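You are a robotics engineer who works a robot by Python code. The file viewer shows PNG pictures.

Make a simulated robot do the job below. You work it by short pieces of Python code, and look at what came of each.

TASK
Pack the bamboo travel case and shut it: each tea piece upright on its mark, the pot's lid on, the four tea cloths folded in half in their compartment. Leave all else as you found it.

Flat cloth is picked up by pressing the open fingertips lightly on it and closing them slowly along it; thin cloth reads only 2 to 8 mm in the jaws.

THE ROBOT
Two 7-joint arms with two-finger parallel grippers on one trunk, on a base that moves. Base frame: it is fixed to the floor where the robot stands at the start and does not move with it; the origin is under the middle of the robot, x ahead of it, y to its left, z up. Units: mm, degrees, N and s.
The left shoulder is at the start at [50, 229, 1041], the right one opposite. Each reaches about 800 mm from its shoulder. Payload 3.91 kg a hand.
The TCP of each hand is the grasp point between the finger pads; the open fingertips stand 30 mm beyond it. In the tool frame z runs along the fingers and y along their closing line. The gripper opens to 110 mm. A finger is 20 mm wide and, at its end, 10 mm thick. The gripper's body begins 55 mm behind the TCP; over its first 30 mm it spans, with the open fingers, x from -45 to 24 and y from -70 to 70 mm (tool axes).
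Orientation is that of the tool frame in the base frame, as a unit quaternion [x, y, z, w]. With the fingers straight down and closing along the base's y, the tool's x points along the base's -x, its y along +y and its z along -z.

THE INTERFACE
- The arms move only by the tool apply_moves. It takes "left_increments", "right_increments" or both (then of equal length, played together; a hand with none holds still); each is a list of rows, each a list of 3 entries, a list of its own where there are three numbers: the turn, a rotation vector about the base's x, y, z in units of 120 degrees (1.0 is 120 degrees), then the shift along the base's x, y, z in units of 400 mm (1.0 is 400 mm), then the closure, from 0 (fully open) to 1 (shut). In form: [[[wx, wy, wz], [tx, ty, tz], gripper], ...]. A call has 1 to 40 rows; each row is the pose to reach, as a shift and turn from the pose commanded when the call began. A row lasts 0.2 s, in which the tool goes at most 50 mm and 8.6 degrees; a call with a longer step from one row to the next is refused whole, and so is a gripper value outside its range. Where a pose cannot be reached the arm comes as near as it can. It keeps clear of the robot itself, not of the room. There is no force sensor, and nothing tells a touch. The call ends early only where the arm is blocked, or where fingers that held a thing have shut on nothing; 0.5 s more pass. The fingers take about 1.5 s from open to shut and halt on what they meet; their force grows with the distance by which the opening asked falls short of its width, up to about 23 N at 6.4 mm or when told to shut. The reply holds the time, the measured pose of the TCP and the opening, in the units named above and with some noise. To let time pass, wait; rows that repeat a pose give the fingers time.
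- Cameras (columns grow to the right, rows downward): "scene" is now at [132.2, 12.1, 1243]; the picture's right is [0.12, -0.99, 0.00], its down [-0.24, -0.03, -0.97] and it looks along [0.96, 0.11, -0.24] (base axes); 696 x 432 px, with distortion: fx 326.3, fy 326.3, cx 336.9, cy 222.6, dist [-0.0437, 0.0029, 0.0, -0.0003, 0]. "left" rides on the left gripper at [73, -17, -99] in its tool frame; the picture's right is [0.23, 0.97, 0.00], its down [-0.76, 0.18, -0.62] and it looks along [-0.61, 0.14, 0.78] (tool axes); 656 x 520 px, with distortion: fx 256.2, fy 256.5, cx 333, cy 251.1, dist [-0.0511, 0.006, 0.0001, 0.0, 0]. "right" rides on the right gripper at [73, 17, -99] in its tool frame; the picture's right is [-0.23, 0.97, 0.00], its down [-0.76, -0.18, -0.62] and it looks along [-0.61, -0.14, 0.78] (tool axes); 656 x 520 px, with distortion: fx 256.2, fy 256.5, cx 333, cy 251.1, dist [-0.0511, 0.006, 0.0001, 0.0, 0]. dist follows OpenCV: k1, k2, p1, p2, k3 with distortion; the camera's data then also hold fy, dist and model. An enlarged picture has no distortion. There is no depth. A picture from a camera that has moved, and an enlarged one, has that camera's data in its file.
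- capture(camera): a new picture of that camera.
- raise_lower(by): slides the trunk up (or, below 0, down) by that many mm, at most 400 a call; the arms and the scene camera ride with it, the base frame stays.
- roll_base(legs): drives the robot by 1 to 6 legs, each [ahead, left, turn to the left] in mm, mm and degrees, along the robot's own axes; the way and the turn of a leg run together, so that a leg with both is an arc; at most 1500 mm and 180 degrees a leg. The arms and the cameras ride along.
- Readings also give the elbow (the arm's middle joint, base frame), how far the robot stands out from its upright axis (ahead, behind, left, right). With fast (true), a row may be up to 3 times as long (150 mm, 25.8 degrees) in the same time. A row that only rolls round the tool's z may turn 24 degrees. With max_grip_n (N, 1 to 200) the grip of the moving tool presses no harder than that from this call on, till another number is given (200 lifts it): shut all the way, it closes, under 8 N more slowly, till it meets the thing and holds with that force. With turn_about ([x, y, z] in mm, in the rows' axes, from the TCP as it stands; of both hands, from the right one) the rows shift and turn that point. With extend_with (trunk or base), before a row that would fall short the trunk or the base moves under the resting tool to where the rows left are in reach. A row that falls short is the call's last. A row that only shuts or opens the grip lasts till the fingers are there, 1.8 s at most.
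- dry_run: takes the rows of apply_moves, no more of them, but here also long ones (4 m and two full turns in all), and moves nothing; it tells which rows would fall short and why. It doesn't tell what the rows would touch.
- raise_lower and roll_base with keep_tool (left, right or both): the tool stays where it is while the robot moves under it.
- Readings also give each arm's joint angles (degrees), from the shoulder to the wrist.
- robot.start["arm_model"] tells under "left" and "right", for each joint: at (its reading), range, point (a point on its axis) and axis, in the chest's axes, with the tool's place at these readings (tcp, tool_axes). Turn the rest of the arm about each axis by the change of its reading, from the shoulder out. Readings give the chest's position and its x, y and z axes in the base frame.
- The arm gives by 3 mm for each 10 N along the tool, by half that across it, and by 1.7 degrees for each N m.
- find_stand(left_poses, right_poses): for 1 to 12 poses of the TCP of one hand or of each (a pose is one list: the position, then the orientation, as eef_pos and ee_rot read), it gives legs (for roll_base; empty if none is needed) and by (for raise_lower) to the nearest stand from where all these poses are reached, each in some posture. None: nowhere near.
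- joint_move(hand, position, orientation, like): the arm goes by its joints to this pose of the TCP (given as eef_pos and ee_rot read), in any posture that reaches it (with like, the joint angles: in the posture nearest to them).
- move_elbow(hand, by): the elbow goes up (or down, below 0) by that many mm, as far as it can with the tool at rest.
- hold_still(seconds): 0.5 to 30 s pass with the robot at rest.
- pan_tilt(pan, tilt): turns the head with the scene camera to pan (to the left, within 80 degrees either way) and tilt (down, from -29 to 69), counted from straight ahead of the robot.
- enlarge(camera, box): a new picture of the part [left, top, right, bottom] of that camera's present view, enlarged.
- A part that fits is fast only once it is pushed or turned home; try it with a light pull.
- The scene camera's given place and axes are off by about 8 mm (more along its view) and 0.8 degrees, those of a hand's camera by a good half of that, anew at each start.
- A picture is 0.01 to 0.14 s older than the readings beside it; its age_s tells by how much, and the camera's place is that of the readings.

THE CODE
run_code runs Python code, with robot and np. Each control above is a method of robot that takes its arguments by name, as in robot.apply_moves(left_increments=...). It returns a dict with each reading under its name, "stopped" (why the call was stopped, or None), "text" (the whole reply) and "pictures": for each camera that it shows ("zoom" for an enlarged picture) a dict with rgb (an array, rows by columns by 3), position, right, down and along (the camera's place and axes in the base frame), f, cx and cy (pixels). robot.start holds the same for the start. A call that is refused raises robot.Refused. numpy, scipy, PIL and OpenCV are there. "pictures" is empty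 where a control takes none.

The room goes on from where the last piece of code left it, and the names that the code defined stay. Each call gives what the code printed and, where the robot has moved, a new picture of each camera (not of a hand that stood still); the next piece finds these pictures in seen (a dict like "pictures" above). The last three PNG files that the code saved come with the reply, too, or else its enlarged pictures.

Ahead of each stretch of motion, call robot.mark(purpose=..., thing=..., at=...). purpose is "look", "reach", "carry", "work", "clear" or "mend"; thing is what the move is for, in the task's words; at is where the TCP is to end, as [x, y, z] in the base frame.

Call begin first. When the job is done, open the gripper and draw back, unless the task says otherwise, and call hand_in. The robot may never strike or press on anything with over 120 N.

Request:
begin()

```text
The code runs in /workdir/runs/start0.
clock: 0.0
left_eef_pos: [309.3, 158.9, 1223.1]
left_ee_rot: [0.004, 1.0, 0.0, -0.004]
left_gripper_width: 110.0
left_joint angles: [163.5, 31.7, -116.8, 90.1, 149.9, -108.9, 53.1]
left_elbow: [136.1, 377.0, 1301.0]
right_eef_pos: [337.1, -108.1, 1126.7]
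right_ee_rot: [0.004, 1.0, 0.004, -0.001]
right_gripper_width: 110.0
right_joint angles: [145.7, 31.8, -105.0, 101.8, -41.2, 96.8, -112.8]
right_elbow: [207.9, -376.0, 1264.0]
trunk travel left (down, up): [-261.0, 242.0]
robot x, y, heading: [1.6, -2.8, 0.3]
stands out: [380.0, 300.0, 450.0, 440.0]
chest position: [0.0, -0.0, 1041.4]
chest axes: [[1.0, 0.0, 0.0], [0.0, 1.0, 0.0], [0.0, 0.0, 1.0]]
head pan, tilt: [6.7, 13.7]
at 0 s; pictures: scene, right, left
```

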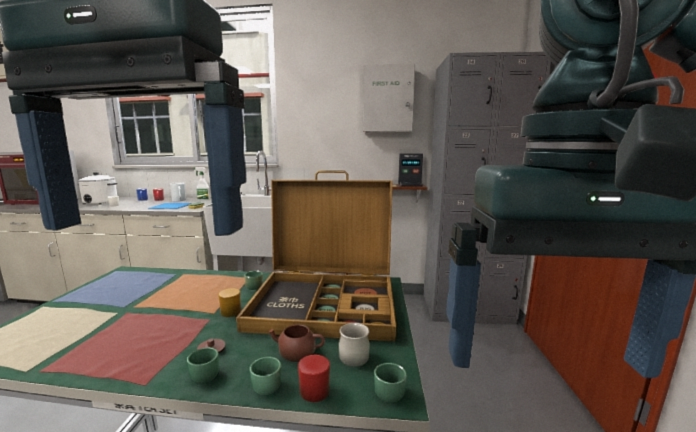

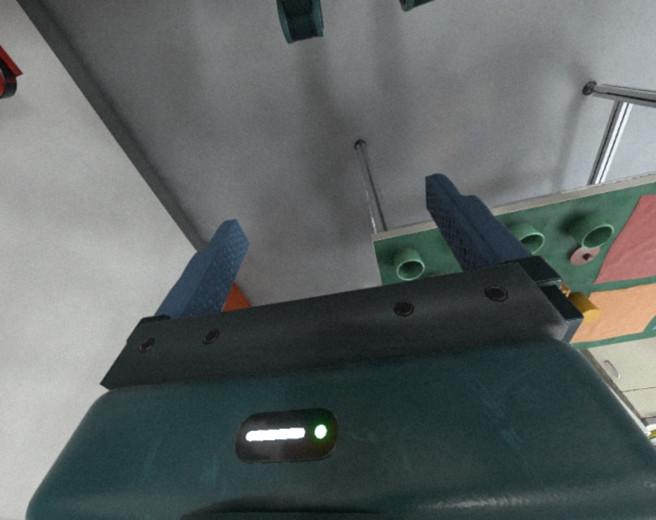

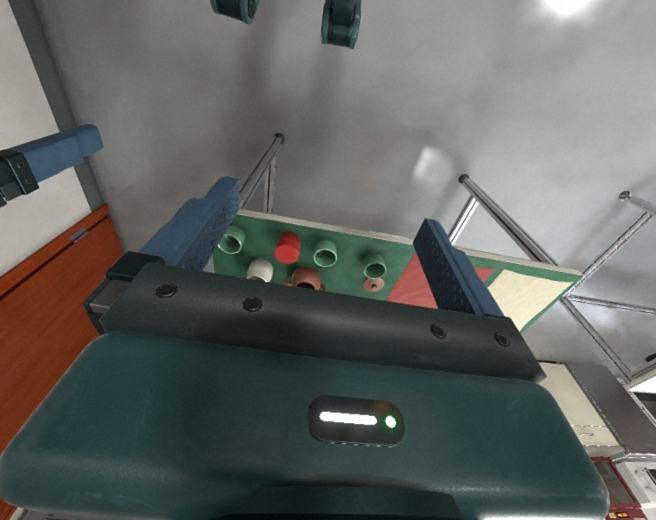

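```python
print(robot.start.keys())
for k,v in robot.start.items():
    if k not in ('pictures','text'): print(k,v)
for k,p in robot.start['pictures'].items():
    print(k,{a:b for a,b in p.items() if a!='rgb'})
r=robot.enlarge(camera='scene',box=[220,160,420,350])
r=robot.enlarge(camera='scene',box=[170,290,430,432])
r=robot.enlarge(camera='scene',box=[0,250,280,432])
print({a:b for a,b in r['pictures']['zoom'].items() if a!='rgb'}, r['pictures']['zoom']['rgb'].shape)
```

```text
dict_keys(['stopped', 'text', 'clock', 'left_eef_pos', 'left_ee_rot', 'left_gripper_width', 'left_joint angles', 'left_elbow', 'right_eef_pos', 'right_ee_rot', 'right_gripper_width', 'right_joint angles', 'right_elbow', 'trunk travel left (down, up)', 'robot x, y, heading', 'stands out', 'chest position', 'chest axes', 'head pan, tilt', 'pictures', 'arm_model'])
stopped None
clock 0.0
left_eef_pos [309.3, 158.9, 1223.1]
left_ee_rot [0.004, 1.0, 0.0, -0.004]
left_gripper_width 110.0
left_joint angles [163.5, 31.7, -116.8, 90.1, 149.9, -108.9, 53.1]
left_elbow [136.1, 377.0, 1301.0]
right_eef_pos [337.1, -108.1, 1126.7]
right_ee_rot [0.004, 1.0, 0.004, -0.001]
right_gripper_width 110.0
right_joint angles [145.7, 31.8, -105.0, 101.8, -41.2, 96.8, -112.8]
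right_elbow [207.9, -376.0, 1264.0]
trunk travel left (down, up) [-261.0, 242.0]
robot x, y, heading [1.6, -2.8, 0.3]
stands out [380.0, 300.0, 450.0, 440.0]
chest position [0.0, -0.0, 1041.4]
chest axes [[1.0, 0.0, 0.0], [0.0, 1.0, 0.0], [0.0, 0.0, 1.0]]
head pan, tilt [6.7, 13.7]
arm_model {'left': {'at': [163.48, 31.69, -116.79, 90.07, 149.86, -108.91, 53.13], 'range': [[-66.0, 170.0], [-23.0, 147.0], [-147.0, 147.0], [2.0, 144.0], [-164.0, 164.0], [-115.0, 115.0], [-172.0, 172.0]], 'point': [[50.0, 164.6, 0.0], [50.0, 229.0, 0.0], [72.5, 277.9, 75.9], [136.3, 376.7, 259.3], [195.4, 314.2, 306.4], [310.7, 159.1, 371.8], [310.3, 159.1, 316.8]], 'axis': [[0.0, -1.0, 0.0], [-0.9587, 0.0, 0.2844], [-0.242, -0.5254, -0.8157], [0.7885, 0.3834, -0.4808], [-0.5651, 0.7602, -0.3206], [-0.8037, -0.595, 0.006], [0.007, 0.0006, 1.0]], 'slides': [False, False, False, False, False, False, False], 'tcp': [309.4, 159.0, 181.8], 'tool_axes': [[-1.0, 0.0062, 0.007], [0.0062, 1.0, -0.0007], [-0.007, -0.0006, -1.0]]}, 'right': {'at': [145.72, 31.8, -105.03, 101.83, -41.17, 96.83, -112.75], 'range': [[-66.0, 170.0], [-23.0, 147.0], [-147.0, 147.0], [2.0, 144.0], [-164.0, 164.0], [-115.0, 115.0], [-172.0, 172.0]], 'point': [[50.0, -164.6, 0.0], [50.0, -229.0, 0.0], [94.5, -278.0, 65.3], [208.4, -376.0, 223.2], [257.5, -295.4, 250.0], [337.5, -109.5, 275.4], [337.4, -109.1, 220.4]], 'axis': [[0.0, -1.0, 0.0], [0.8262, 0.0, -0.5633], [0.4787, -0.527, 0.7022], [-0.721, 0.2205, 0.657], [0.3922, 0.9114, 0.1246], [-0.9188, 0.3947, 0.0051], [-0.0024, 0.0072, -1.0]], 'slides': [False, False, False, False, False, False, False], 'tcp': [337.1, -108.1, 85.4], 'tool_axes': [[-1.0, 0.0087, 0.0025], [0.0087, 0.9999, 0.0072], [-0.0024, 0.0072, -1.0]]}}
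scene {'position': array([ 132.2,   12.1, 1243. ]), 'right': array([ 0.1169, -0.9931,  0.    ]), 'down': array([-0.2359, -0.0278, -0.9714]), 'along': array([ 0.9647,  0.1136, -0.2376]), 'f': 326.3, 'cx': 336.9, 'cy': 222.6, 'fy': 326.3, 'dist': array([-0.0437,  0.0029,  0.    , -0.0003,  0.    ]), 'model': 'radial', 'age_s': 0.038}
right {'position': array([ 264.8,  -90.5, 1225.4]), 'right': array([0.2357, 0.9718, 0.0069]), 'down': array([ 0.7607, -0.1889,  0.621 ]), 'along': array([ 0.6048, -0.141 , -0.7838]), 'f': 256.2, 'cx': 333.0, 'cy': 251.1, 'fy': 256.5, 'dist': array([-0.0511,  0.006 ,  0.0001,  0.    ,  0.    ]), 'model': 'radial', 'age_s': 0.016}
left {'position': array([ 236.9,  142.8, 1322.9]), 'right': array([-2.210e-01,  9.752e-01,  7.000e-04]), 'down': array([0.7662, 0.1731, 0.6188]), 'along': array([ 0.6034,  0.1373, -0.7855]), 'f': 256.2, 'cx': 333.0, 'cy': 251.1, 'fy': 256.5, 'dist': array([-0.0511,  0.006 ,  0.0001,  0.    ,  0.    ]), 'model': 'radial', 'age_s': 0.016}
{'position': array([ 132.2,   12.1, 1243. ]), 'right': array([ 0.1169, -0.9931,  0.    ]), 'down': array([-0.2359, -0.0278, -0.9714]), 'along': array([ 0.9647,  0.1136, -0.2376]), 'f': 721.1, 'cx': 808.8, 'cy': -60.8, 'age_s': 0.038} (434, 696, 3)
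at 0 s; pictures: 002_zoom.png, 003_zoom.png, 004_zoom.png
```

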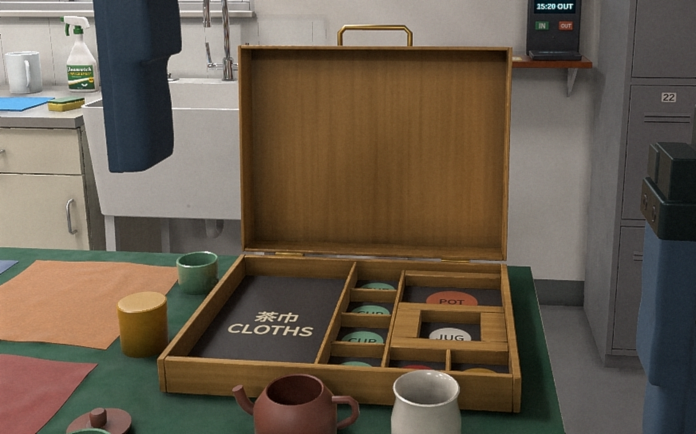

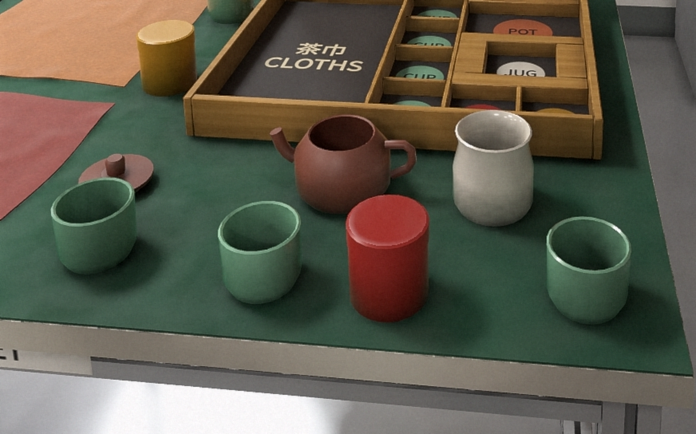

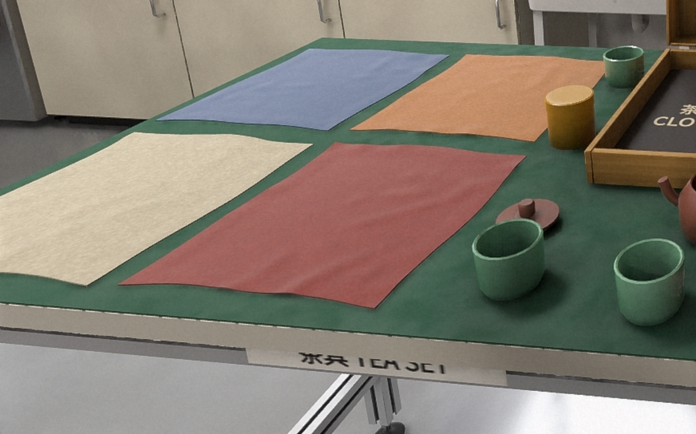

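```python
import cv2, json
from PIL import Image, ImageDraw
from scipy.spatial.transform import Rotation as Rot, Slerp
np.set_printoptions(precision=1,suppress=True,linewidth=160)
def ray(p,uv):
    fy=p.get('fy',p['f'])
    if p.get('dist') is not None:
        K=np.array([[p['f'],0,p['cx']],[0,fy,p['cy']],[0,0,1.]])
        x,y=cv2.undistortPointsIter(np.array([[uv]],float),K,np.array(p['dist'],float),None,None,(3,50,1e-9))[0,0]
    else:
        x=(uv[0]-p['cx'])/p['f'];y=(uv[1]-p['cy'])/fy
    d=np.array(p['along'])+x*np.array(p['right'])+y*np.array(p['down'])
    return np.array(p['position'],float),d/np.linalg.norm(d)
def onz(p,uv,z):
    o,d=ray(p,uv); return o+d*(z-o[2])/d[2]
def proj(p,P):
    P=np.atleast_2d(np.array(P,float))-p['position']
    c=np.stack([P@p['right'],P@p['down'],P@p['along']],1)
    x=c[:,0]/c[:,2];y=c[:,1]/c[:,2]
    if p.get('dist') is not None:
        k1,k2,p1,p2,k3=p['dist'];r2=x*x+y*y;f=1+k1*r2+k2*r2*r2+k3*r2**3
        x,y=x*f+2*p1*x*y+p2*(r2+2*x*x),y*f+p1*(r2+2*y*y)+2*p2*x*y
    return np.stack([x*p['f']+p['cx'],y*p.get('fy',p['f'])+p['cy']],1)
def tri(*obs):
    A=np.zeros((3,3));b=np.zeros(3);R=[ray(p,uv) for p,uv in obs]
    for o,d in R:
        M=np.eye(3)-np.outer(d,d);A+=M;b+=M@o
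    X=np.linalg.solve(A,b)
    return X,[round(float(np.linalg.norm(np.cross(X-o,d))),1) for o,d in R]
def zoom(cam,box):
    return robot.enlarge(camera=cam,box=[int(b) for b in box])['pictures']['zoom']
zl=zoom('left',[205,195,425,330])
zr=zoom('right',[365,170,655,350])
zs=zoom('scene',[170,290,430,432])
```

```text
at 0 s; pictures: 005_zoom.png, 006_zoom.png, 007_zoom.png
```

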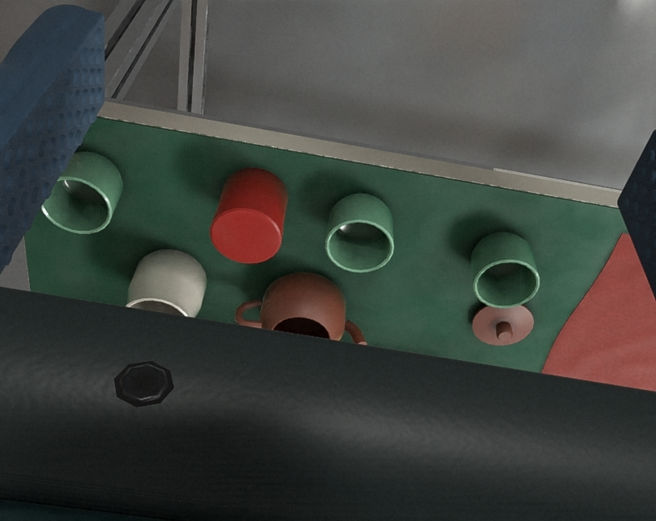

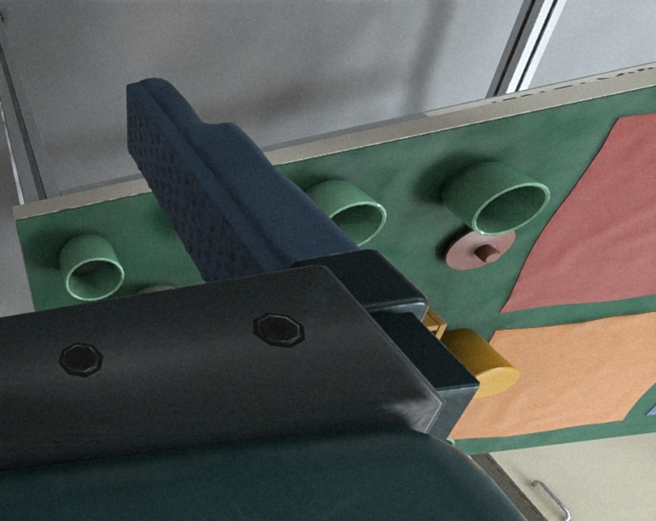

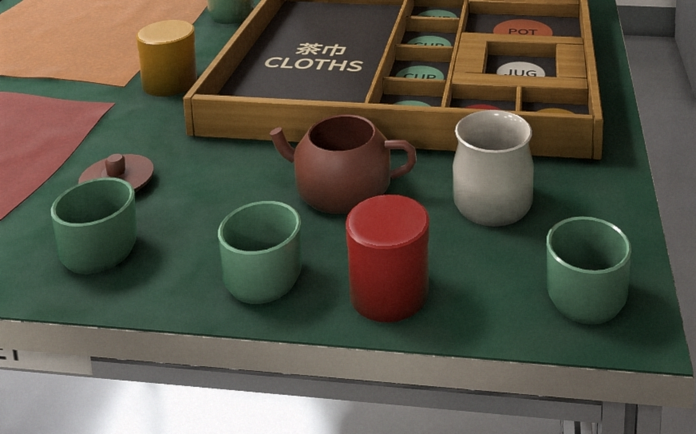

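```python
print('cupR',tri((zs,(588,241)),(zl,(75,206)),(zr,(95,279))))
print('cupM',tri((zs,(259,225)),(zl,(360,247))))
print('cupL',tri((zs,(93,201)),(zl,(507,284)),(zr,(513,209))))
print('red',tri((zs,(387,220)),(zl,(246,235))))
print('knob',tri((zs,(115,157)),(zl,(504,331)),(zr,(491,255))))
print('corner',tri((zs,(691,375)),(zr,(16,220))))
print('redcloth far right',tri((zs,(114,103)),(zr,(501,312))))
print('yellow',tri((zs,(165,32)),(zr,(497,381))))
```

```text
cupR (array([641.8, -19.6, 843.2]), [5.1, 3.5, 3.1])
cupM (array([645.6, 213.2, 828.9]), [3.3, 3.3])
cupL (array([644.7, 341.9, 843.9]), [6.6, 3.8, 4.0])
red (array([639.5, 117.3, 846.1]), [3.3, 3.3])
knob (array([719.4, 365.5, 826.8]), [6.0, 5.1, 3.2])
corner (array([579.8, -83.8, 805.6]), [3.6, 3.6])
redcloth far right (array([812.9, 409.6, 824.2]), [5.2, 5.2])
yellow (array([832.6, 362.7, 890.7]), [5.9, 5.9])
at 0 s; pictures: none, as the robot has not moved
```

```python
zc=zoom('scene',[230,255,410,345])
zc2=zoom('scene',[260,160,405,290])
zc3=zoom('scene',[300,265,410,335])
```

```text
at 0 s; pictures: 008_zoom.png, 009_zoom.png, 010_zoom.png
```

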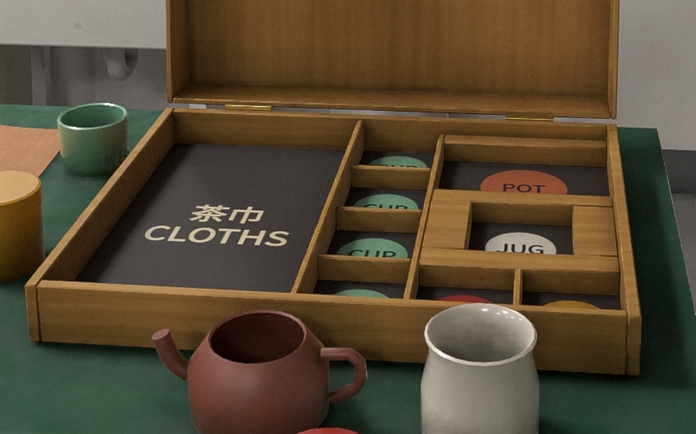

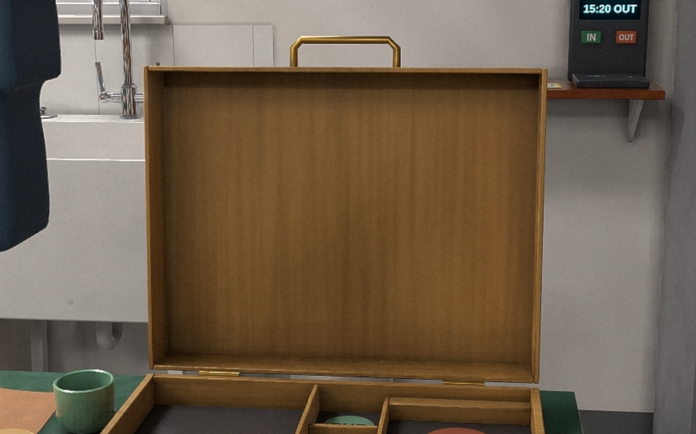

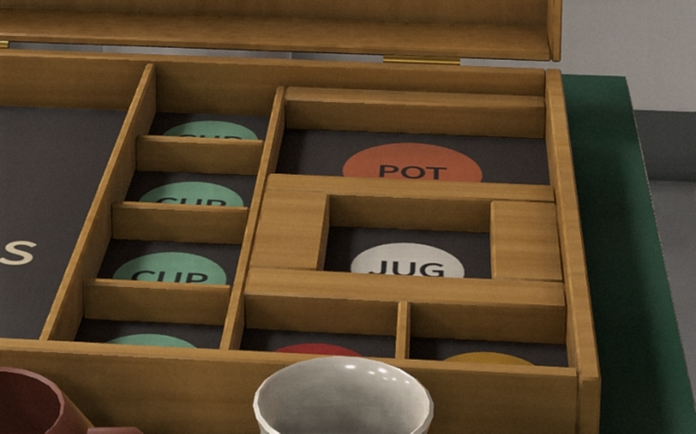

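```python
S0=robot.start['pictures']['scene']
ZT=795
print('case front bottom L,R',onz(zc,(31,341),ZT),onz(zc,(638,376),ZT))
for h in (35,45):
  print(h,'case top corners',[onz(zc,uv,ZT+h) for uv in [(27,283),(641,317),(616,125),(167,110)]])
zcl=zoom('scene',[0,250,280,432])
for n,c in dict(red=[(120,285),(377,308),(526,156),(335,142)],cream=[(88,286),(313,144),(134,133)],blue=[(158,119),(329,130),(449,55),(310,49)],orange=[(350,129),(533,141),(606,60),(465,55)]).items():
    print(n,[onz(zcl,uv,ZT) for uv in c])
print('table',onz(S0,(429,420),ZT),onz(S0,(400,277),ZT),onz(S0,(122,266),ZT),onz(S0,(0,378),ZT))
L0=robot.start['pictures']['left']
print([onz(L0,uv,ZT) for uv in [(583,276),(573,283),(504,269),(240,213)]])
print('legs',onz(L0,(280,137),0),onz(L0,(463,179),0),onz(L0,(625,195),0),'wheel',onz(L0,(341,45),0),onz(L0,(235,20),0))
zl2=zoom('left',[200,0,400,160])
zl3=zoom('left',[400,130,655,360])
```

```text
case front bottom L,R [803.9 335.  795. ] [811.  -44.6 795. ]
35 case top corners [array([813.4, 339. , 830. ]), array([819. , -45.4, 830. ]), array([1111.5,  -41.8,  830. ]), array([1099.2,  338. ,  830. ])]
45 case top corners [array([796.9, 331.1, 840. ]), array([802.3, -44. , 840. ]), array([1087.8,  -40.5,  840. ]), array([1075.7,  330.1,  840. ])]
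red [array([603.4, 680.1, 795. ]), array([604.4, 435.5, 795. ]), array([849.4, 430.5, 795. ]), array([852.8, 677.2, 795. ])]
cream [array([599. , 706.8, 795. ]), array([845.3, 700.1, 795. ]), array([843.6, 942.4, 795. ])]
blue [array([879.5, 948.6, 795. ]), array([879. , 706.8, 795. ]), array([1120.7,  700.3,  795. ]), array([1117.6,  937.5,  795. ])]
orange [array([884.4, 682.5, 795. ]), array([883.2, 439.2, 795. ]), array([1130.8,  446.6,  795. ]), array([1123.7,  675.3,  795. ])]
table [588.6 -89.4 795. ] [1193.8  -81.6  795. ] [1168.2  954.2  795. ] [573.9 742.  795. ]
[array([569.7, 986.7, 795. ]), array([601.5, 978.9, 795. ]), array([598.3, 724. , 795. ]), array([579.2,  -4.7, 795. ])]
legs [615.5 -37.3   0. ] [608.4 955.7   0. ] [ 457.4 1971.6    0. ] wheel [196.  168.2   0. ] [ 205.4 -260.6    0. ]
at 0 s; pictures: 011_zoom.png, 012_zoom.png, 013_zoom.png
```

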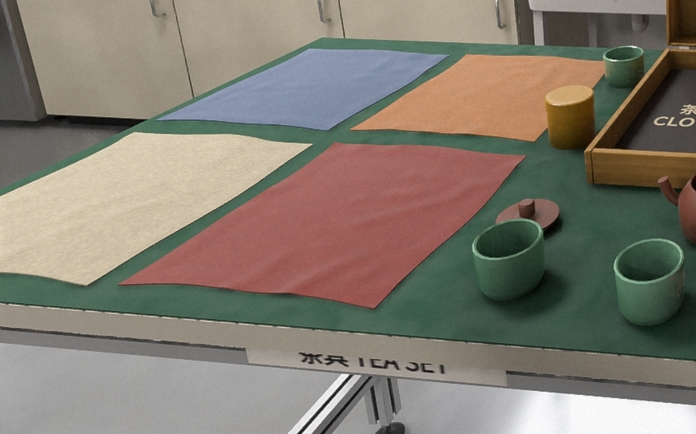

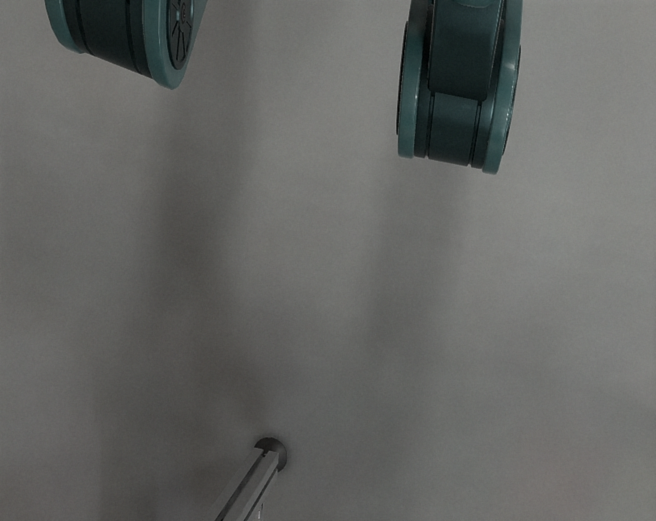

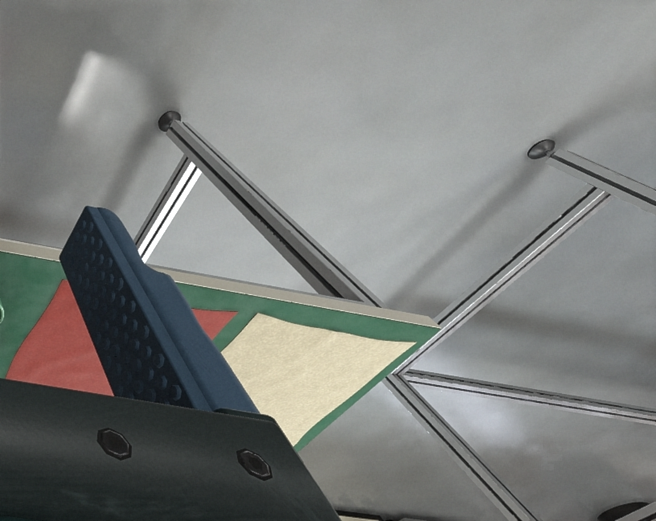

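```python
robot.mark(purpose='look',thing='room between base and table',at=[337,-108,1127])
r=robot.pan_tilt(pan=10,tilt=66)
print(r['text'])
print({a:b for a,b in r['pictures']['scene'].items() if a!='rgb'} if r['pictures'] else None)
```

```text
clock: 1.6
left_eef_pos: [309.3, 158.9, 1223.1]
left_ee_rot: [0.004, 1.0, 0.0, -0.004]
left_gripper_width: 110.0
left_joint angles: [163.5, 31.7, -116.8, 90.1, 149.9, -108.9, 53.1]
left_elbow: [136.1, 377.0, 1301.0]
right_eef_pos: [337.1, -108.1, 1126.7]
right_ee_rot: [0.004, 1.0, 0.004, -0.001]
right_gripper_width: 110.0
right_joint angles: [145.7, 31.8, -105.0, 101.8, -41.2, 96.8, -112.7]
right_elbow: [207.9, -376.0, 1264.0]
trunk travel left (down, up): [-261.0, 242.0]
robot x, y, heading: [1.6, -2.8, 0.3]
stands out: [380.0, 300.0, 450.0, 440.0]
chest position: [0.0, -0.0, 1041.4]
chest axes: [[1.0, 0.0, 0.0], [0.0, 1.0, 0.0], [0.0, 0.0, 1.0]]
head pan, tilt: [9.9, 65.9]
None
at 2 s; pictures: scene
```

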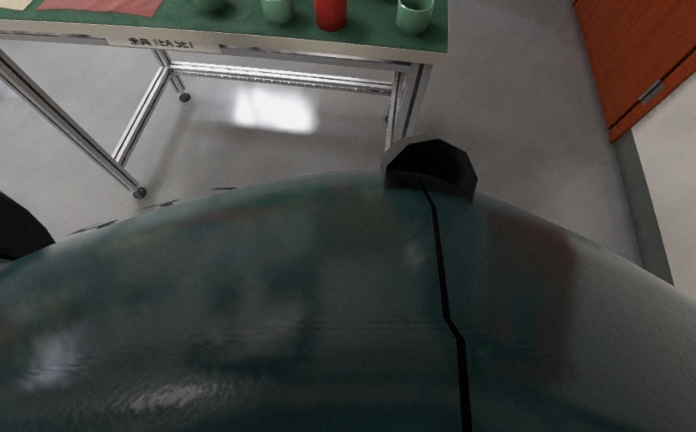

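```python
S1=seen['scene'];R0=robot.start['pictures']['right']
print({a:b for a,b in S1.items() if a!='rgb'})
for uv in [(380,172),(300,176),(200,193)]:
    print('chest tangent',[onz(S1,uv,z) for z in (1150,1100,1041,950,795)])
print('top row L',[onz(L0,(u,0),795) for u in (200,260,290,320,380)])
print('top row R',[onz(R0,(u,0),795) for u in (260,330,380,450)])
print('wheels',tri((L0,(341,46)),(R0,(408,10))),tri((L0,(237,20)),(R0,(305,41))))
print('legs',tri((S1,(140,192)),(L0,(463,179))),onz(S1,(140,192),0),onz(S1,(185,97),0),onz(R0,(359,145),0),onz(R0,(588,89),0))
print('table edge',[onz(S1,uv,795) for uv in [(447,53),(300,42),(100,25)]],tri((S1,(447,53)),(R0,(372,243))))
AM=robot.start['arm_model']
def fk(side,q,full=False):
    m=AM[side];R=np.eye(3);t=np.zeros(3);pts=[];axs=[]
    for i in range(7):
        a=np.array(m['axis'][i],float);a/=np.linalg.norm(a);p=np.array(m['point'][i],float)
        pts.append(R@p+t);axs.append(R@a)
        Ri=Rot.from_rotvec(a*np.radians(q[i]-m['at'][i])).as_matrix()
        t=t+R@(p-Ri@p);R=R@Ri
    P=R@np.array(m['tcp'])+t;Rt=R@np.array(m['tool_axes']).T
    return (P,Rt,np.array(pts),np.array(axs)) if full else (P,Rt)
for s in ('left','right'):
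    P,Rt,pts,axs=fk(s,AM[s]['at'],True)
    print(s,np.linalg.norm(pts[3]-pts[1]),np.linalg.norm(pts[5]-pts[3]),np.linalg.norm(P-pts[5]))
    print(fk(s,[0,0,0,2,0,0,0],True))
```

```text
{'position': array([  92.2,   11. , 1161.1]), 'right': array([ 0.2, -1. ,  0. ]), 'down': array([-0.9, -0.2, -0.4]), 'along': array([ 0.4,  0.1, -0.9]), 'f': 326.3, 'cx': 336.9, 'cy': 222.6, 'fy': 326.3, 'dist': array([-0.,  0.,  0., -0.,  0.]), 'model': 'radial', 'age_s': 0.046}
chest tangent [array([  99.6,   10.5, 1150. ]), array([ 132.8,    8.4, 1100. ]), array([ 172. ,    5.9, 1041. ]), array([232.4,   2.1, 950. ]), array([335.4,  -4.4, 795. ])]
chest tangent [array([  98.8,   13.7, 1150. ]), array([ 128.7,   25.6, 1100. ]), array([ 164. ,   39.7, 1041. ]), array([218.4,  61.4, 950. ]), array([311.1,  98.5, 795. ])]
chest tangent [array([  97.4,   17.4, 1150. ]), array([ 120.9,   46. , 1100. ]), array([ 148.6,   79.7, 1041. ]), array([191.4, 131.8, 950. ]), array([264.2, 220.5, 795. ])]
top row L [array([210.2, -71.8, 795. ]), array([192.1,  18.9, 795. ]), array([182.6,  63.8, 795. ]), array([172.9, 108.4, 795. ]), array([152.3, 197.4, 795. ])]
top row R [array([ 189.1, -162.3,  795. ]), array([210.3, -78. , 795. ]), array([224.6, -17.6, 795. ]), array([243.4,  68.3, 795. ])]
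wheels (array([207.2, 165.6, 186.9]), [2.6, 2.6]) (array([ 215.6, -152.6,  333.3]), [3.5, 3.5])
legs (array([ 643.5, 1018.1, -109.7]), [6.4, 6.4]) [599.7 926.4   0. ] [1128.1  931.7    0. ] [630.8 -46.5   0. ] [613.9 956.8   0. ]
table edge [array([583.9, -86.1, 795. ]), array([566.9, 156.2, 795. ]), array([560.3, 520.7, 795. ])] (array([601.6, -86.3, 784.1]), [3.6, 3.6])
left 310.6436382738266 300.70146324885087 190.00447363154373
(array([  67. ,  229.2, -800.4]), array([[-1., -0.,  0.],
       [-0.,  1.,  0.],
       [-0.,  0., -1.]]), array([[  50. ,  164.6,    0. ],
       [  50. ,  229. ,    0. ],
       [  50. ,  229. ,  -93. ],
       [  70. ,  229.1, -310. ],
       [  53.3,  229.1, -406.6],
       [  60.4,  229.1, -610.6],
       [  62.3,  229.1, -665.5]]), array([[ 0., -1.,  0.],
       [ 1.,  0., -0.],
       [ 0., -0.,  1.],
       [ 0., -1., -0.],
       [-0., -0.,  1.],
       [ 0., -1., -0.],
       [-0., -0.,  1.]]))
right 310.6731401328412 300.68904203512307 190.0055788654638
(array([  67.1, -229. , -800.5]), array([[-1., -0.,  0.],
       [-0.,  1., -0.],
       [-0., -0., -1.]]), array([[  50. , -164.6,    0. ],
       [  50. , -229. ,    0. ],
       [  50. , -229. ,  -93. ],
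       [  70. , -229. , -310. ],
       [  53.4, -229. , -406.7],
       [  60.5, -229. , -610.6],
       [  62.4, -229. , -665.5]]), array([[ 0., -1.,  0.],
       [-1.,  0.,  0.],
       [-0., -0., -1.],
       [ 0., -1.,  0.],
       [ 0., -0., -1.],
       [ 0., -1.,  0.],
       [ 0., -0., -1.]]))
at 2 s; pictures: none, as the robot has not moved
```

```python
wl=zoom('left',[195,0,375,100])
wr=zoom('right',[265,0,445,100])
```

```text
at 2 s; pictures: 016_zoom.png, 017_zoom.png
```

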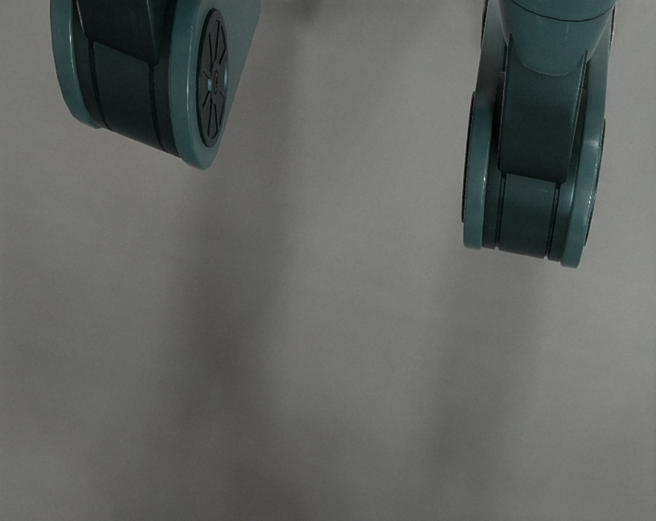

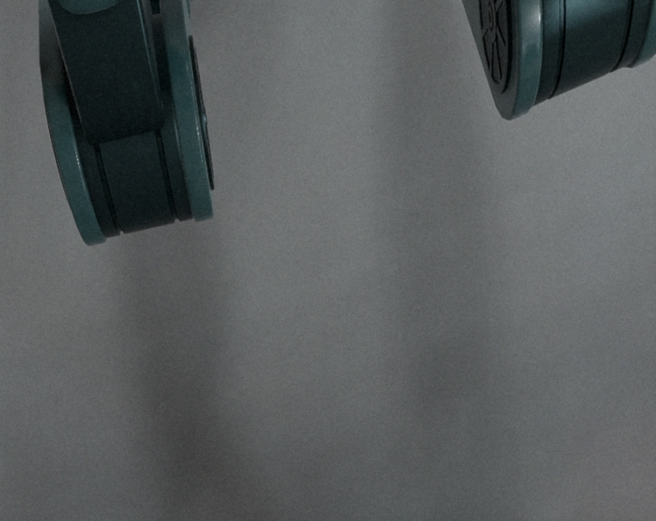

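```python
print('right knee inner',tri((wl,(201,169)),(wr,(203,220))),'outer',tri((wl,(93,127)),(wr,(95,245))))
print('left knee inner',tri((wl,(472,248)),(wr,(512,119))),'outer',tri((wl,(570,267)),(wr,(640,66))))
D=[0,1,0,0]
for lp,rp in [([[1043,260,830]+D],[[858,260,830]+D]),([[1095,823,825]+D],[[910,823,825]+D])]:
    try:
        r=robot.find_stand(left_poses=lp,right_poses=rp);print(r['text'] if r else r)
    except Exception as e: print(e)
r=robot.find_stand(right_poses=[[1040,30,860]+D,[640,-20,850]+D]);print(r)
```

```text
right knee inner (array([ 219.9, -107.5,  374.3]), [3.4, 3.4]) outer (array([ 214.4, -188.5,  377. ]), [3.8, 3.8])
left knee inner (array([219.8, 112.1, 385.9]), [3.4, 3.4]) outer (array([214.4, 192.8, 396.6]), [3.7, 3.7])
legs: None
by: None
legs: None
by: None
{'stopped': None, 'text': 'legs: [[375.0, 225.0, 0.0], [0.0, 0.0, 60.0]]\nby: -200.0', 'legs': [[375.0, 225.0, 0.0], [0.0, 0.0, 60.0]], 'by': -200.0, 'pictures': {}}
at 2 s; pictures: scene
```

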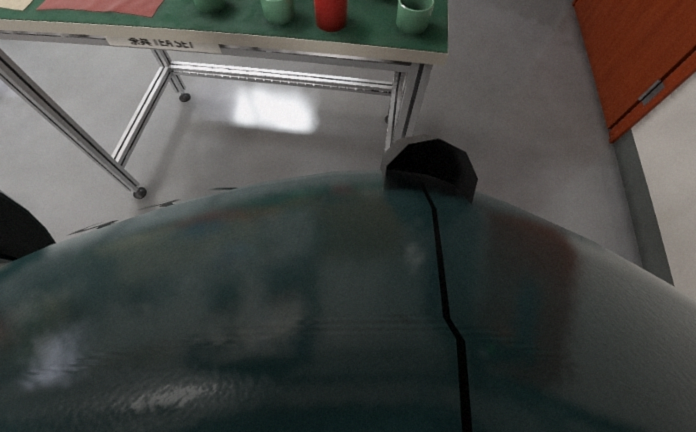

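```python
import time
def Rtool(yaw=0,tilt=0,roll=0):
    # yaw about z; tilt: fingers lean toward the yawed +x (about closing line); roll about yawed x
    return Rot.from_euler('z',yaw,degrees=True)*Rot.from_euler('y',-tilt,degrees=True)*Rot.from_euler('x',roll,degrees=True)*Rot.from_quat([0,1,0,0])
print(Rtool(0,20).as_matrix())
def pose(p,R): return [float(v) for v in p]+[float(v) for v in R.as_quat()]
for x in (900,950,1000,1050,1100):
    t=time.time()
    r=robot.find_stand(left_poses=[pose([x,600,825],Rtool())],right_poses=[pose([x,200,825],Rtool())]);print(x,r['legs'],r['by'],round(time.time()-t,1))
for tl in (0,15,30):
    r=robot.find_stand(left_poses=[pose([1043,260,830],Rtool(0,tl))],right_poses=[pose([858,260,830],Rtool(0,tl))]);print('bay',tl,r['legs'],r['by'])
    r=robot.find_stand(left_poses=[pose([1095,823,825],Rtool(0,tl))],right_poses=[pose([910,823,825],Rtool(0,tl))]);print('blue',tl,r['legs'],r['by'])
r=robot.find_stand(left_poses=[pose([1003,918,825],Rtool(90))],right_poses=[pose([1003,728,825],Rtool(90))]);print('blue y',r['legs'],r['by'])
```

```text
[[-0.9  0.   0.3]
 [ 0.   1.   0. ]
 [-0.3  0.  -0.9]]
900 [[375.0, 300.0, 0.0]] 0.0 0.2
950 [[450.0, 300.0, 0.0]] 0.0 0.2
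1000 [[450.0, 375.0, 0.0]] 0.0 0.2
1050 [[450.0, 375.0, 0.0]] 0.0 0.2
1100 None None 0.2
bay 0 None None
blue 0 None None
bay 15 [[450.0, 300.0, 0.0]] 0.0
blue 15 None None
bay 30 [[375.0, 225.0, 0.0], [0.0, 0.0, -15.0]] 0.0
blue 30 None None
blue y None None
at 2 s; pictures: scene
```

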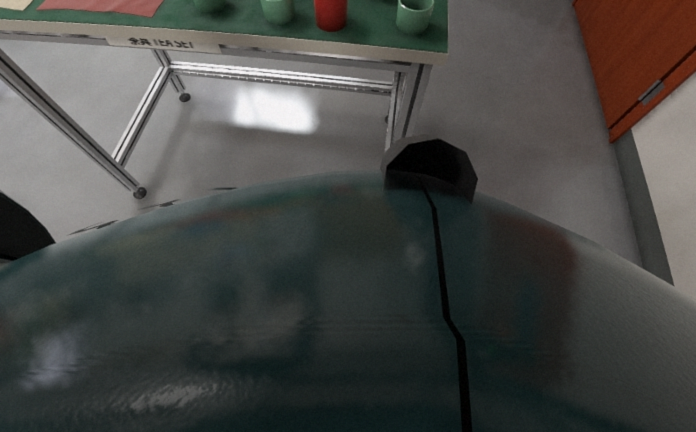

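```python
for y in (-400,-300,-200,-100,0,75,150,225,300,375,450):
    r=robot.find_stand(left_poses=[pose([1040,y+229,825],Rtool())],right_poses=[pose([1040,y-229,825],Rtool())]);print(y,r['legs'],r['by'])
for y in (-400,-300):
  for x in (1100,1200):
    r=robot.find_stand(left_poses=[pose([x,y+229,825],Rtool())],right_poses=[pose([x,y-229,825],Rtool())]);print(x,y,r['legs'],r['by'])
for x in (-500,-400):
    r=robot.find_stand(left_poses=[pose([300,x*2+229,825],Rtool())],right_poses=[pose([300,x*2-229,825],Rtool())]);print(x,y,r['legs'],r['by'])
```

```text
-400 [[525.0, -375.0, 0.0]] 0.0
-300 [[525.0, -375.0, 0.0]] 0.0
-200 [[600.0, -450.0, 0.0]] 0.0
-100 [[675.0, -450.0, 0.0]] 0.0
0 [[900.0, -450.0, 0.0], [0.0, 0.0, 15.0]] 0.0
75 [[900.0, -450.0, 0.0], [0.0, 0.0, 30.0]] 0.0
150 [[450.0, 300.0, 0.0]] 0.0
225 [[450.0, 300.0, 0.0]] 0.0
300 [[450.0, 300.0, 0.0]] 0.0
375 [[450.0, 375.0, 0.0]] 0.0
450 [[450.0, 450.0, 0.0]] 0.0
1100 -400 [[600.0, -450.0, 0.0]] 0.0
1200 -400 [[675.0, -450.0, 0.0]] 0.0
1100 -300 [[600.0, -450.0, 0.0]] 0.0
1200 -300 [[750.0, -450.0, 0.0]] 0.0
-500 -300 [[450.0, -675.0, 0.0]] 0.0
-400 -300 [[75.0, -375.0, 0.0]] 0.0
at 2 s; pictures: scene
```

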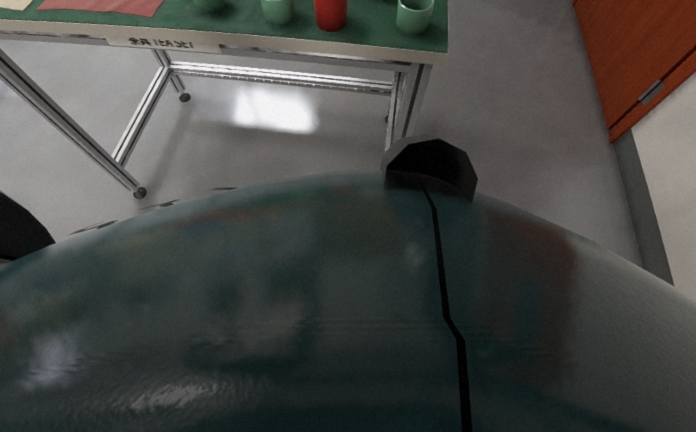

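```python
for y in (525,600,675,750,825,900):
    r=robot.find_stand(left_poses=[pose([1040,y+229,825],Rtool())],right_poses=[pose([1040,y-229,825],Rtool())]);print(y,r['legs'],r['by'])
for y in (150,225,300,600,675,750):
    r=robot.find_stand(left_poses=[pose([1000,y+229,825],Rtool()),pose([1000,y+229,1080],Rtool())],right_poses=[pose([1000,y-229,825],Rtool()),pose([1000,y-229,1080],Rtool())]);print('hi',y,r['legs'],r['by'])
for y in (100,150,225,300,600,675,750):
    r=robot.find_stand(left_poses=[pose([980,y+229,825],Rtool())],right_poses=[pose([980,y-229,825],Rtool())]);print('980',y,r['legs'],r['by'])
for y in (225,300,600,675):
    r=robot.find_stand(left_poses=[pose([1085,y+229,825],Rtool())],right_poses=[pose([1085,y-229,825],Rtool())]);print('1085',y,r['legs'],r['by'])
```

```text
525 [[450.0, 525.0, 0.0]] 0.0
600 [[450.0, 600.0, 0.0]] 0.0
675 [[450.0, 600.0, 0.0]] 0.0
750 [[450.0, 600.0, 0.0]] 0.0
825 None None
900 None None
hi 150 [[450.0, 300.0, 0.0]] 0.0
hi 225 [[450.0, 300.0, 0.0]] 0.0
hi 300 [[450.0, 300.0, 0.0]] 0.0
hi 600 [[450.0, 600.0, 0.0]] 0.0
hi 675 [[450.0, 600.0, 0.0]] 0.0
hi 750 [[450.0, 600.0, 0.0]] 0.0
980 100 [[450.0, 300.0, 0.0]] 0.0
980 150 [[450.0, 300.0, 0.0]] 0.0
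980 225 [[450.0, 300.0, 0.0]] 0.0
980 300 [[450.0, 300.0, 0.0]] 0.0
980 600 [[450.0, 525.0, 0.0]] 0.0
980 675 [[450.0, 600.0, 0.0]] 0.0
980 750 [[450.0, 600.0, 0.0]] 0.0
1085 225 None None
1085 300 None None
1085 600 None None
1085 675 None None
at 2 s; pictures: scene
```

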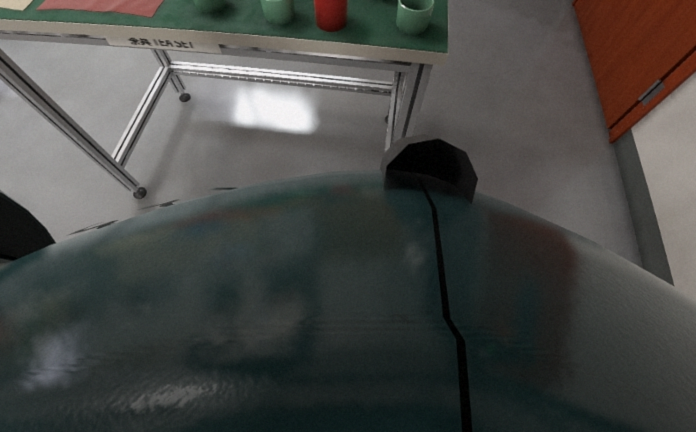

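```python
robot.mark(purpose='reach',thing='tea pieces',at=[737,202,1317])
r=robot.raise_lower(by=190);print(r['stopped'],r['chest position'])
r=robot.roll_base(legs=[[400,310,0]]);print(r['stopped'])
r=robot.pan_tilt(pan=-15,tilt=45);print(r['text'])
ST=r
```

```text
None [0.1, 0.0, 1231.2]
None
clock: 9.2
left_eef_pos: [705.8, 469.1, 1413.4]
left_ee_rot: [0.003, 1.0, 0.0, -0.004]
left_gripper_width: 110.0
left_joint angles: [163.5, 31.7, -116.8, 90.0, 149.9, -108.9, 53.1]
left_elbow: [531.9, 685.9, 1491.1]
right_eef_pos: [734.0, 202.1, 1316.7]
right_ee_rot: [0.004, 1.0, 0.004, -0.001]
right_gripper_width: 110.0
right_joint angles: [145.7, 31.8, -105.0, 101.8, -41.2, 96.9, -112.7]
right_elbow: [606.1, -65.8, 1453.9]
trunk travel left (down, up): [-451.0, 52.0]
robot x, y, heading: [397.2, 310.0, 0.2]
stands out: [380.0, 300.0, 450.0, 440.0]
chest position: [396.8, 309.7, 1231.3]
chest axes: [[1.0, 0.0015, 0.0], [-0.0015, 1.0, 0.0], [0.0, 0.0, 1.0]]
head pan, tilt: [-15.0, 45.0]
at 9 s; pictures: scene, right, left
```

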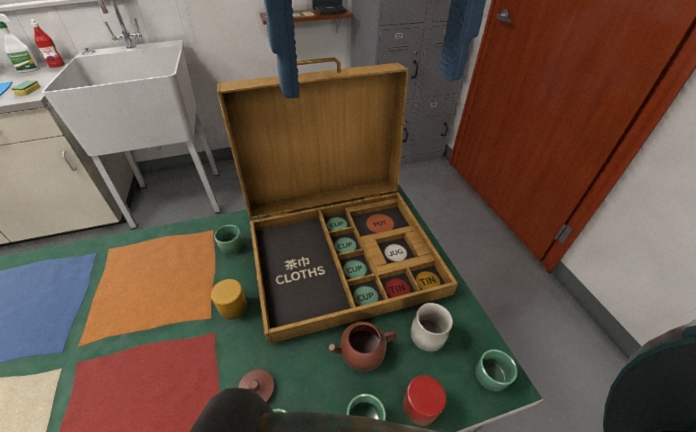

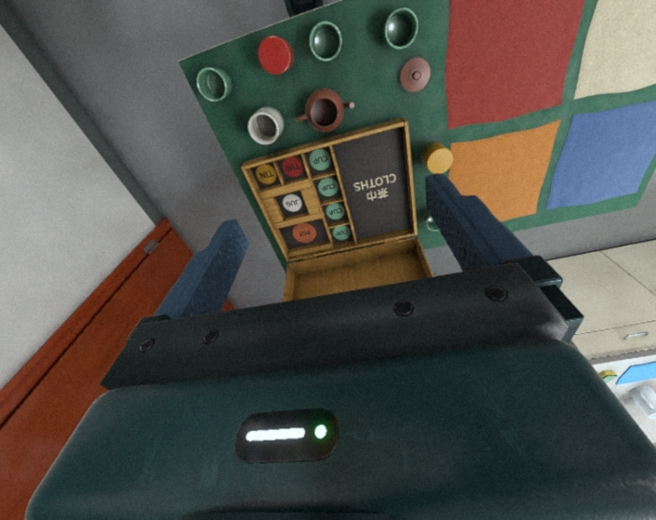

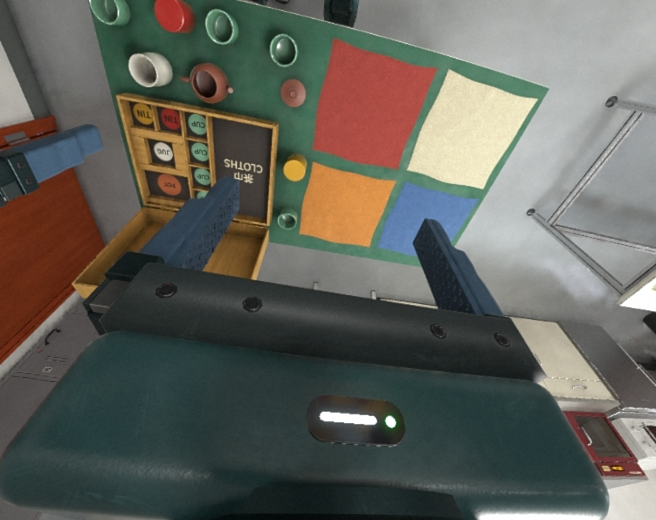

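```python
P1={k:seen[k] for k in seen}
def hires(cam,box,scale=4):
    base=robot.capture(camera=cam)['pictures'][cam]
    H,W=base['rgb'].shape[:2]
    tw,th=W/scale*0.999,H/scale*0.999
    l,t,r_,b=box
    nx=max(1,int(np.ceil((r_-l-tw)/(tw*0.8)))+1);ny=max(1,int(np.ceil((b-t-th)/(th*0.8)))+1)
    tiles=[]
    for y in np.linspace(t,max(t,b-th),ny):
        for x in np.linspace(l,max(l,r_-tw),nx):
            x0=min(max(0,x),W-tw);y0=min(max(0,y),H-th)
            tiles.append(zoom(cam,[x0,y0,x0+tw,y0+th]))
    f=base['f']*scale
    ex=[(-z['cx']/z['f'],-z['cy']/z['f'],(z['rgb'].shape[1]-1-z['cx'])/z['f'],(z['rgb'].shape[0]-1-z['cy'])/z['f']) for z in tiles]
    ex=np.array(ex);x0,y0=ex[:,0].min(),ex[:,1].min();x1,y1=ex[:,2].max(),ex[:,3].max()
    cx,cy=-x0*f,-y0*f;w,h=int((x1-x0)*f),int((y1-y0)*f)
    acc=np.zeros((h,w,3));wt=np.zeros((h,w))
    for z in tiles:
        s=f/z['f'];M=np.array([[s,0,cx-s*z['cx']],[0,s,cy-s*z['cy']]])
        hh,ww=z['rgb'].shape[:2]
        m=np.outer(np.minimum(np.arange(hh),np.arange(hh)[::-1]),np.minimum(np.arange(ww),np.arange(ww)[::-1])).astype(np.float32)+1e-3
        mw=cv2.warpAffine(m,M,(w,h));acc+=cv2.warpAffine(z['rgb'].astype(np.float32),M,(w,h),flags=cv2.INTER_CUBIC,borderMode=cv2.BORDER_REPLICATE)*mw[...,None];wt+=mw
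    img=np.clip(acc/np.maximum(wt,1e-6)[...,None],0,255).astype(np.uint8)
    p={k:np.array(tiles[0][k],float) for k in ('position','right','down','along')}
    p.update(rgb=img,f=f,cx=cx,cy=cy,cam=cam)
    return p
def save(p,name):
    Image.fromarray(p['rgb'] if isinstance(p,dict) else p).save(name+'.png')
HS=hires('scene',[195,185,555,430],4);HR=hires('right',[170,0,480,275],4);HL=hires('left',[85,0,340,245],4)
for n,p in (('HS',HS),('HR',HR),('HL',HL)):
    save(p,n);print(n,p['rgb'].shape,p['position'],p['cx'],p['cy'])
```

```text
HS (1019, 1502, 3) [ 511.9  286.9 1379.2] 590.0632889172585 157.81662071681765
HR (1170, 1353, 3) [ 661.6  219.4 1415.5] 713.8093189964156 1073.2183773216032
HL (1077, 1135, 3) [ 633.2  452.9 1513.1] 1093.035474074907 1096.8391407040826
at 9 s; pictures: HS.png, HR.png, HL.png
```

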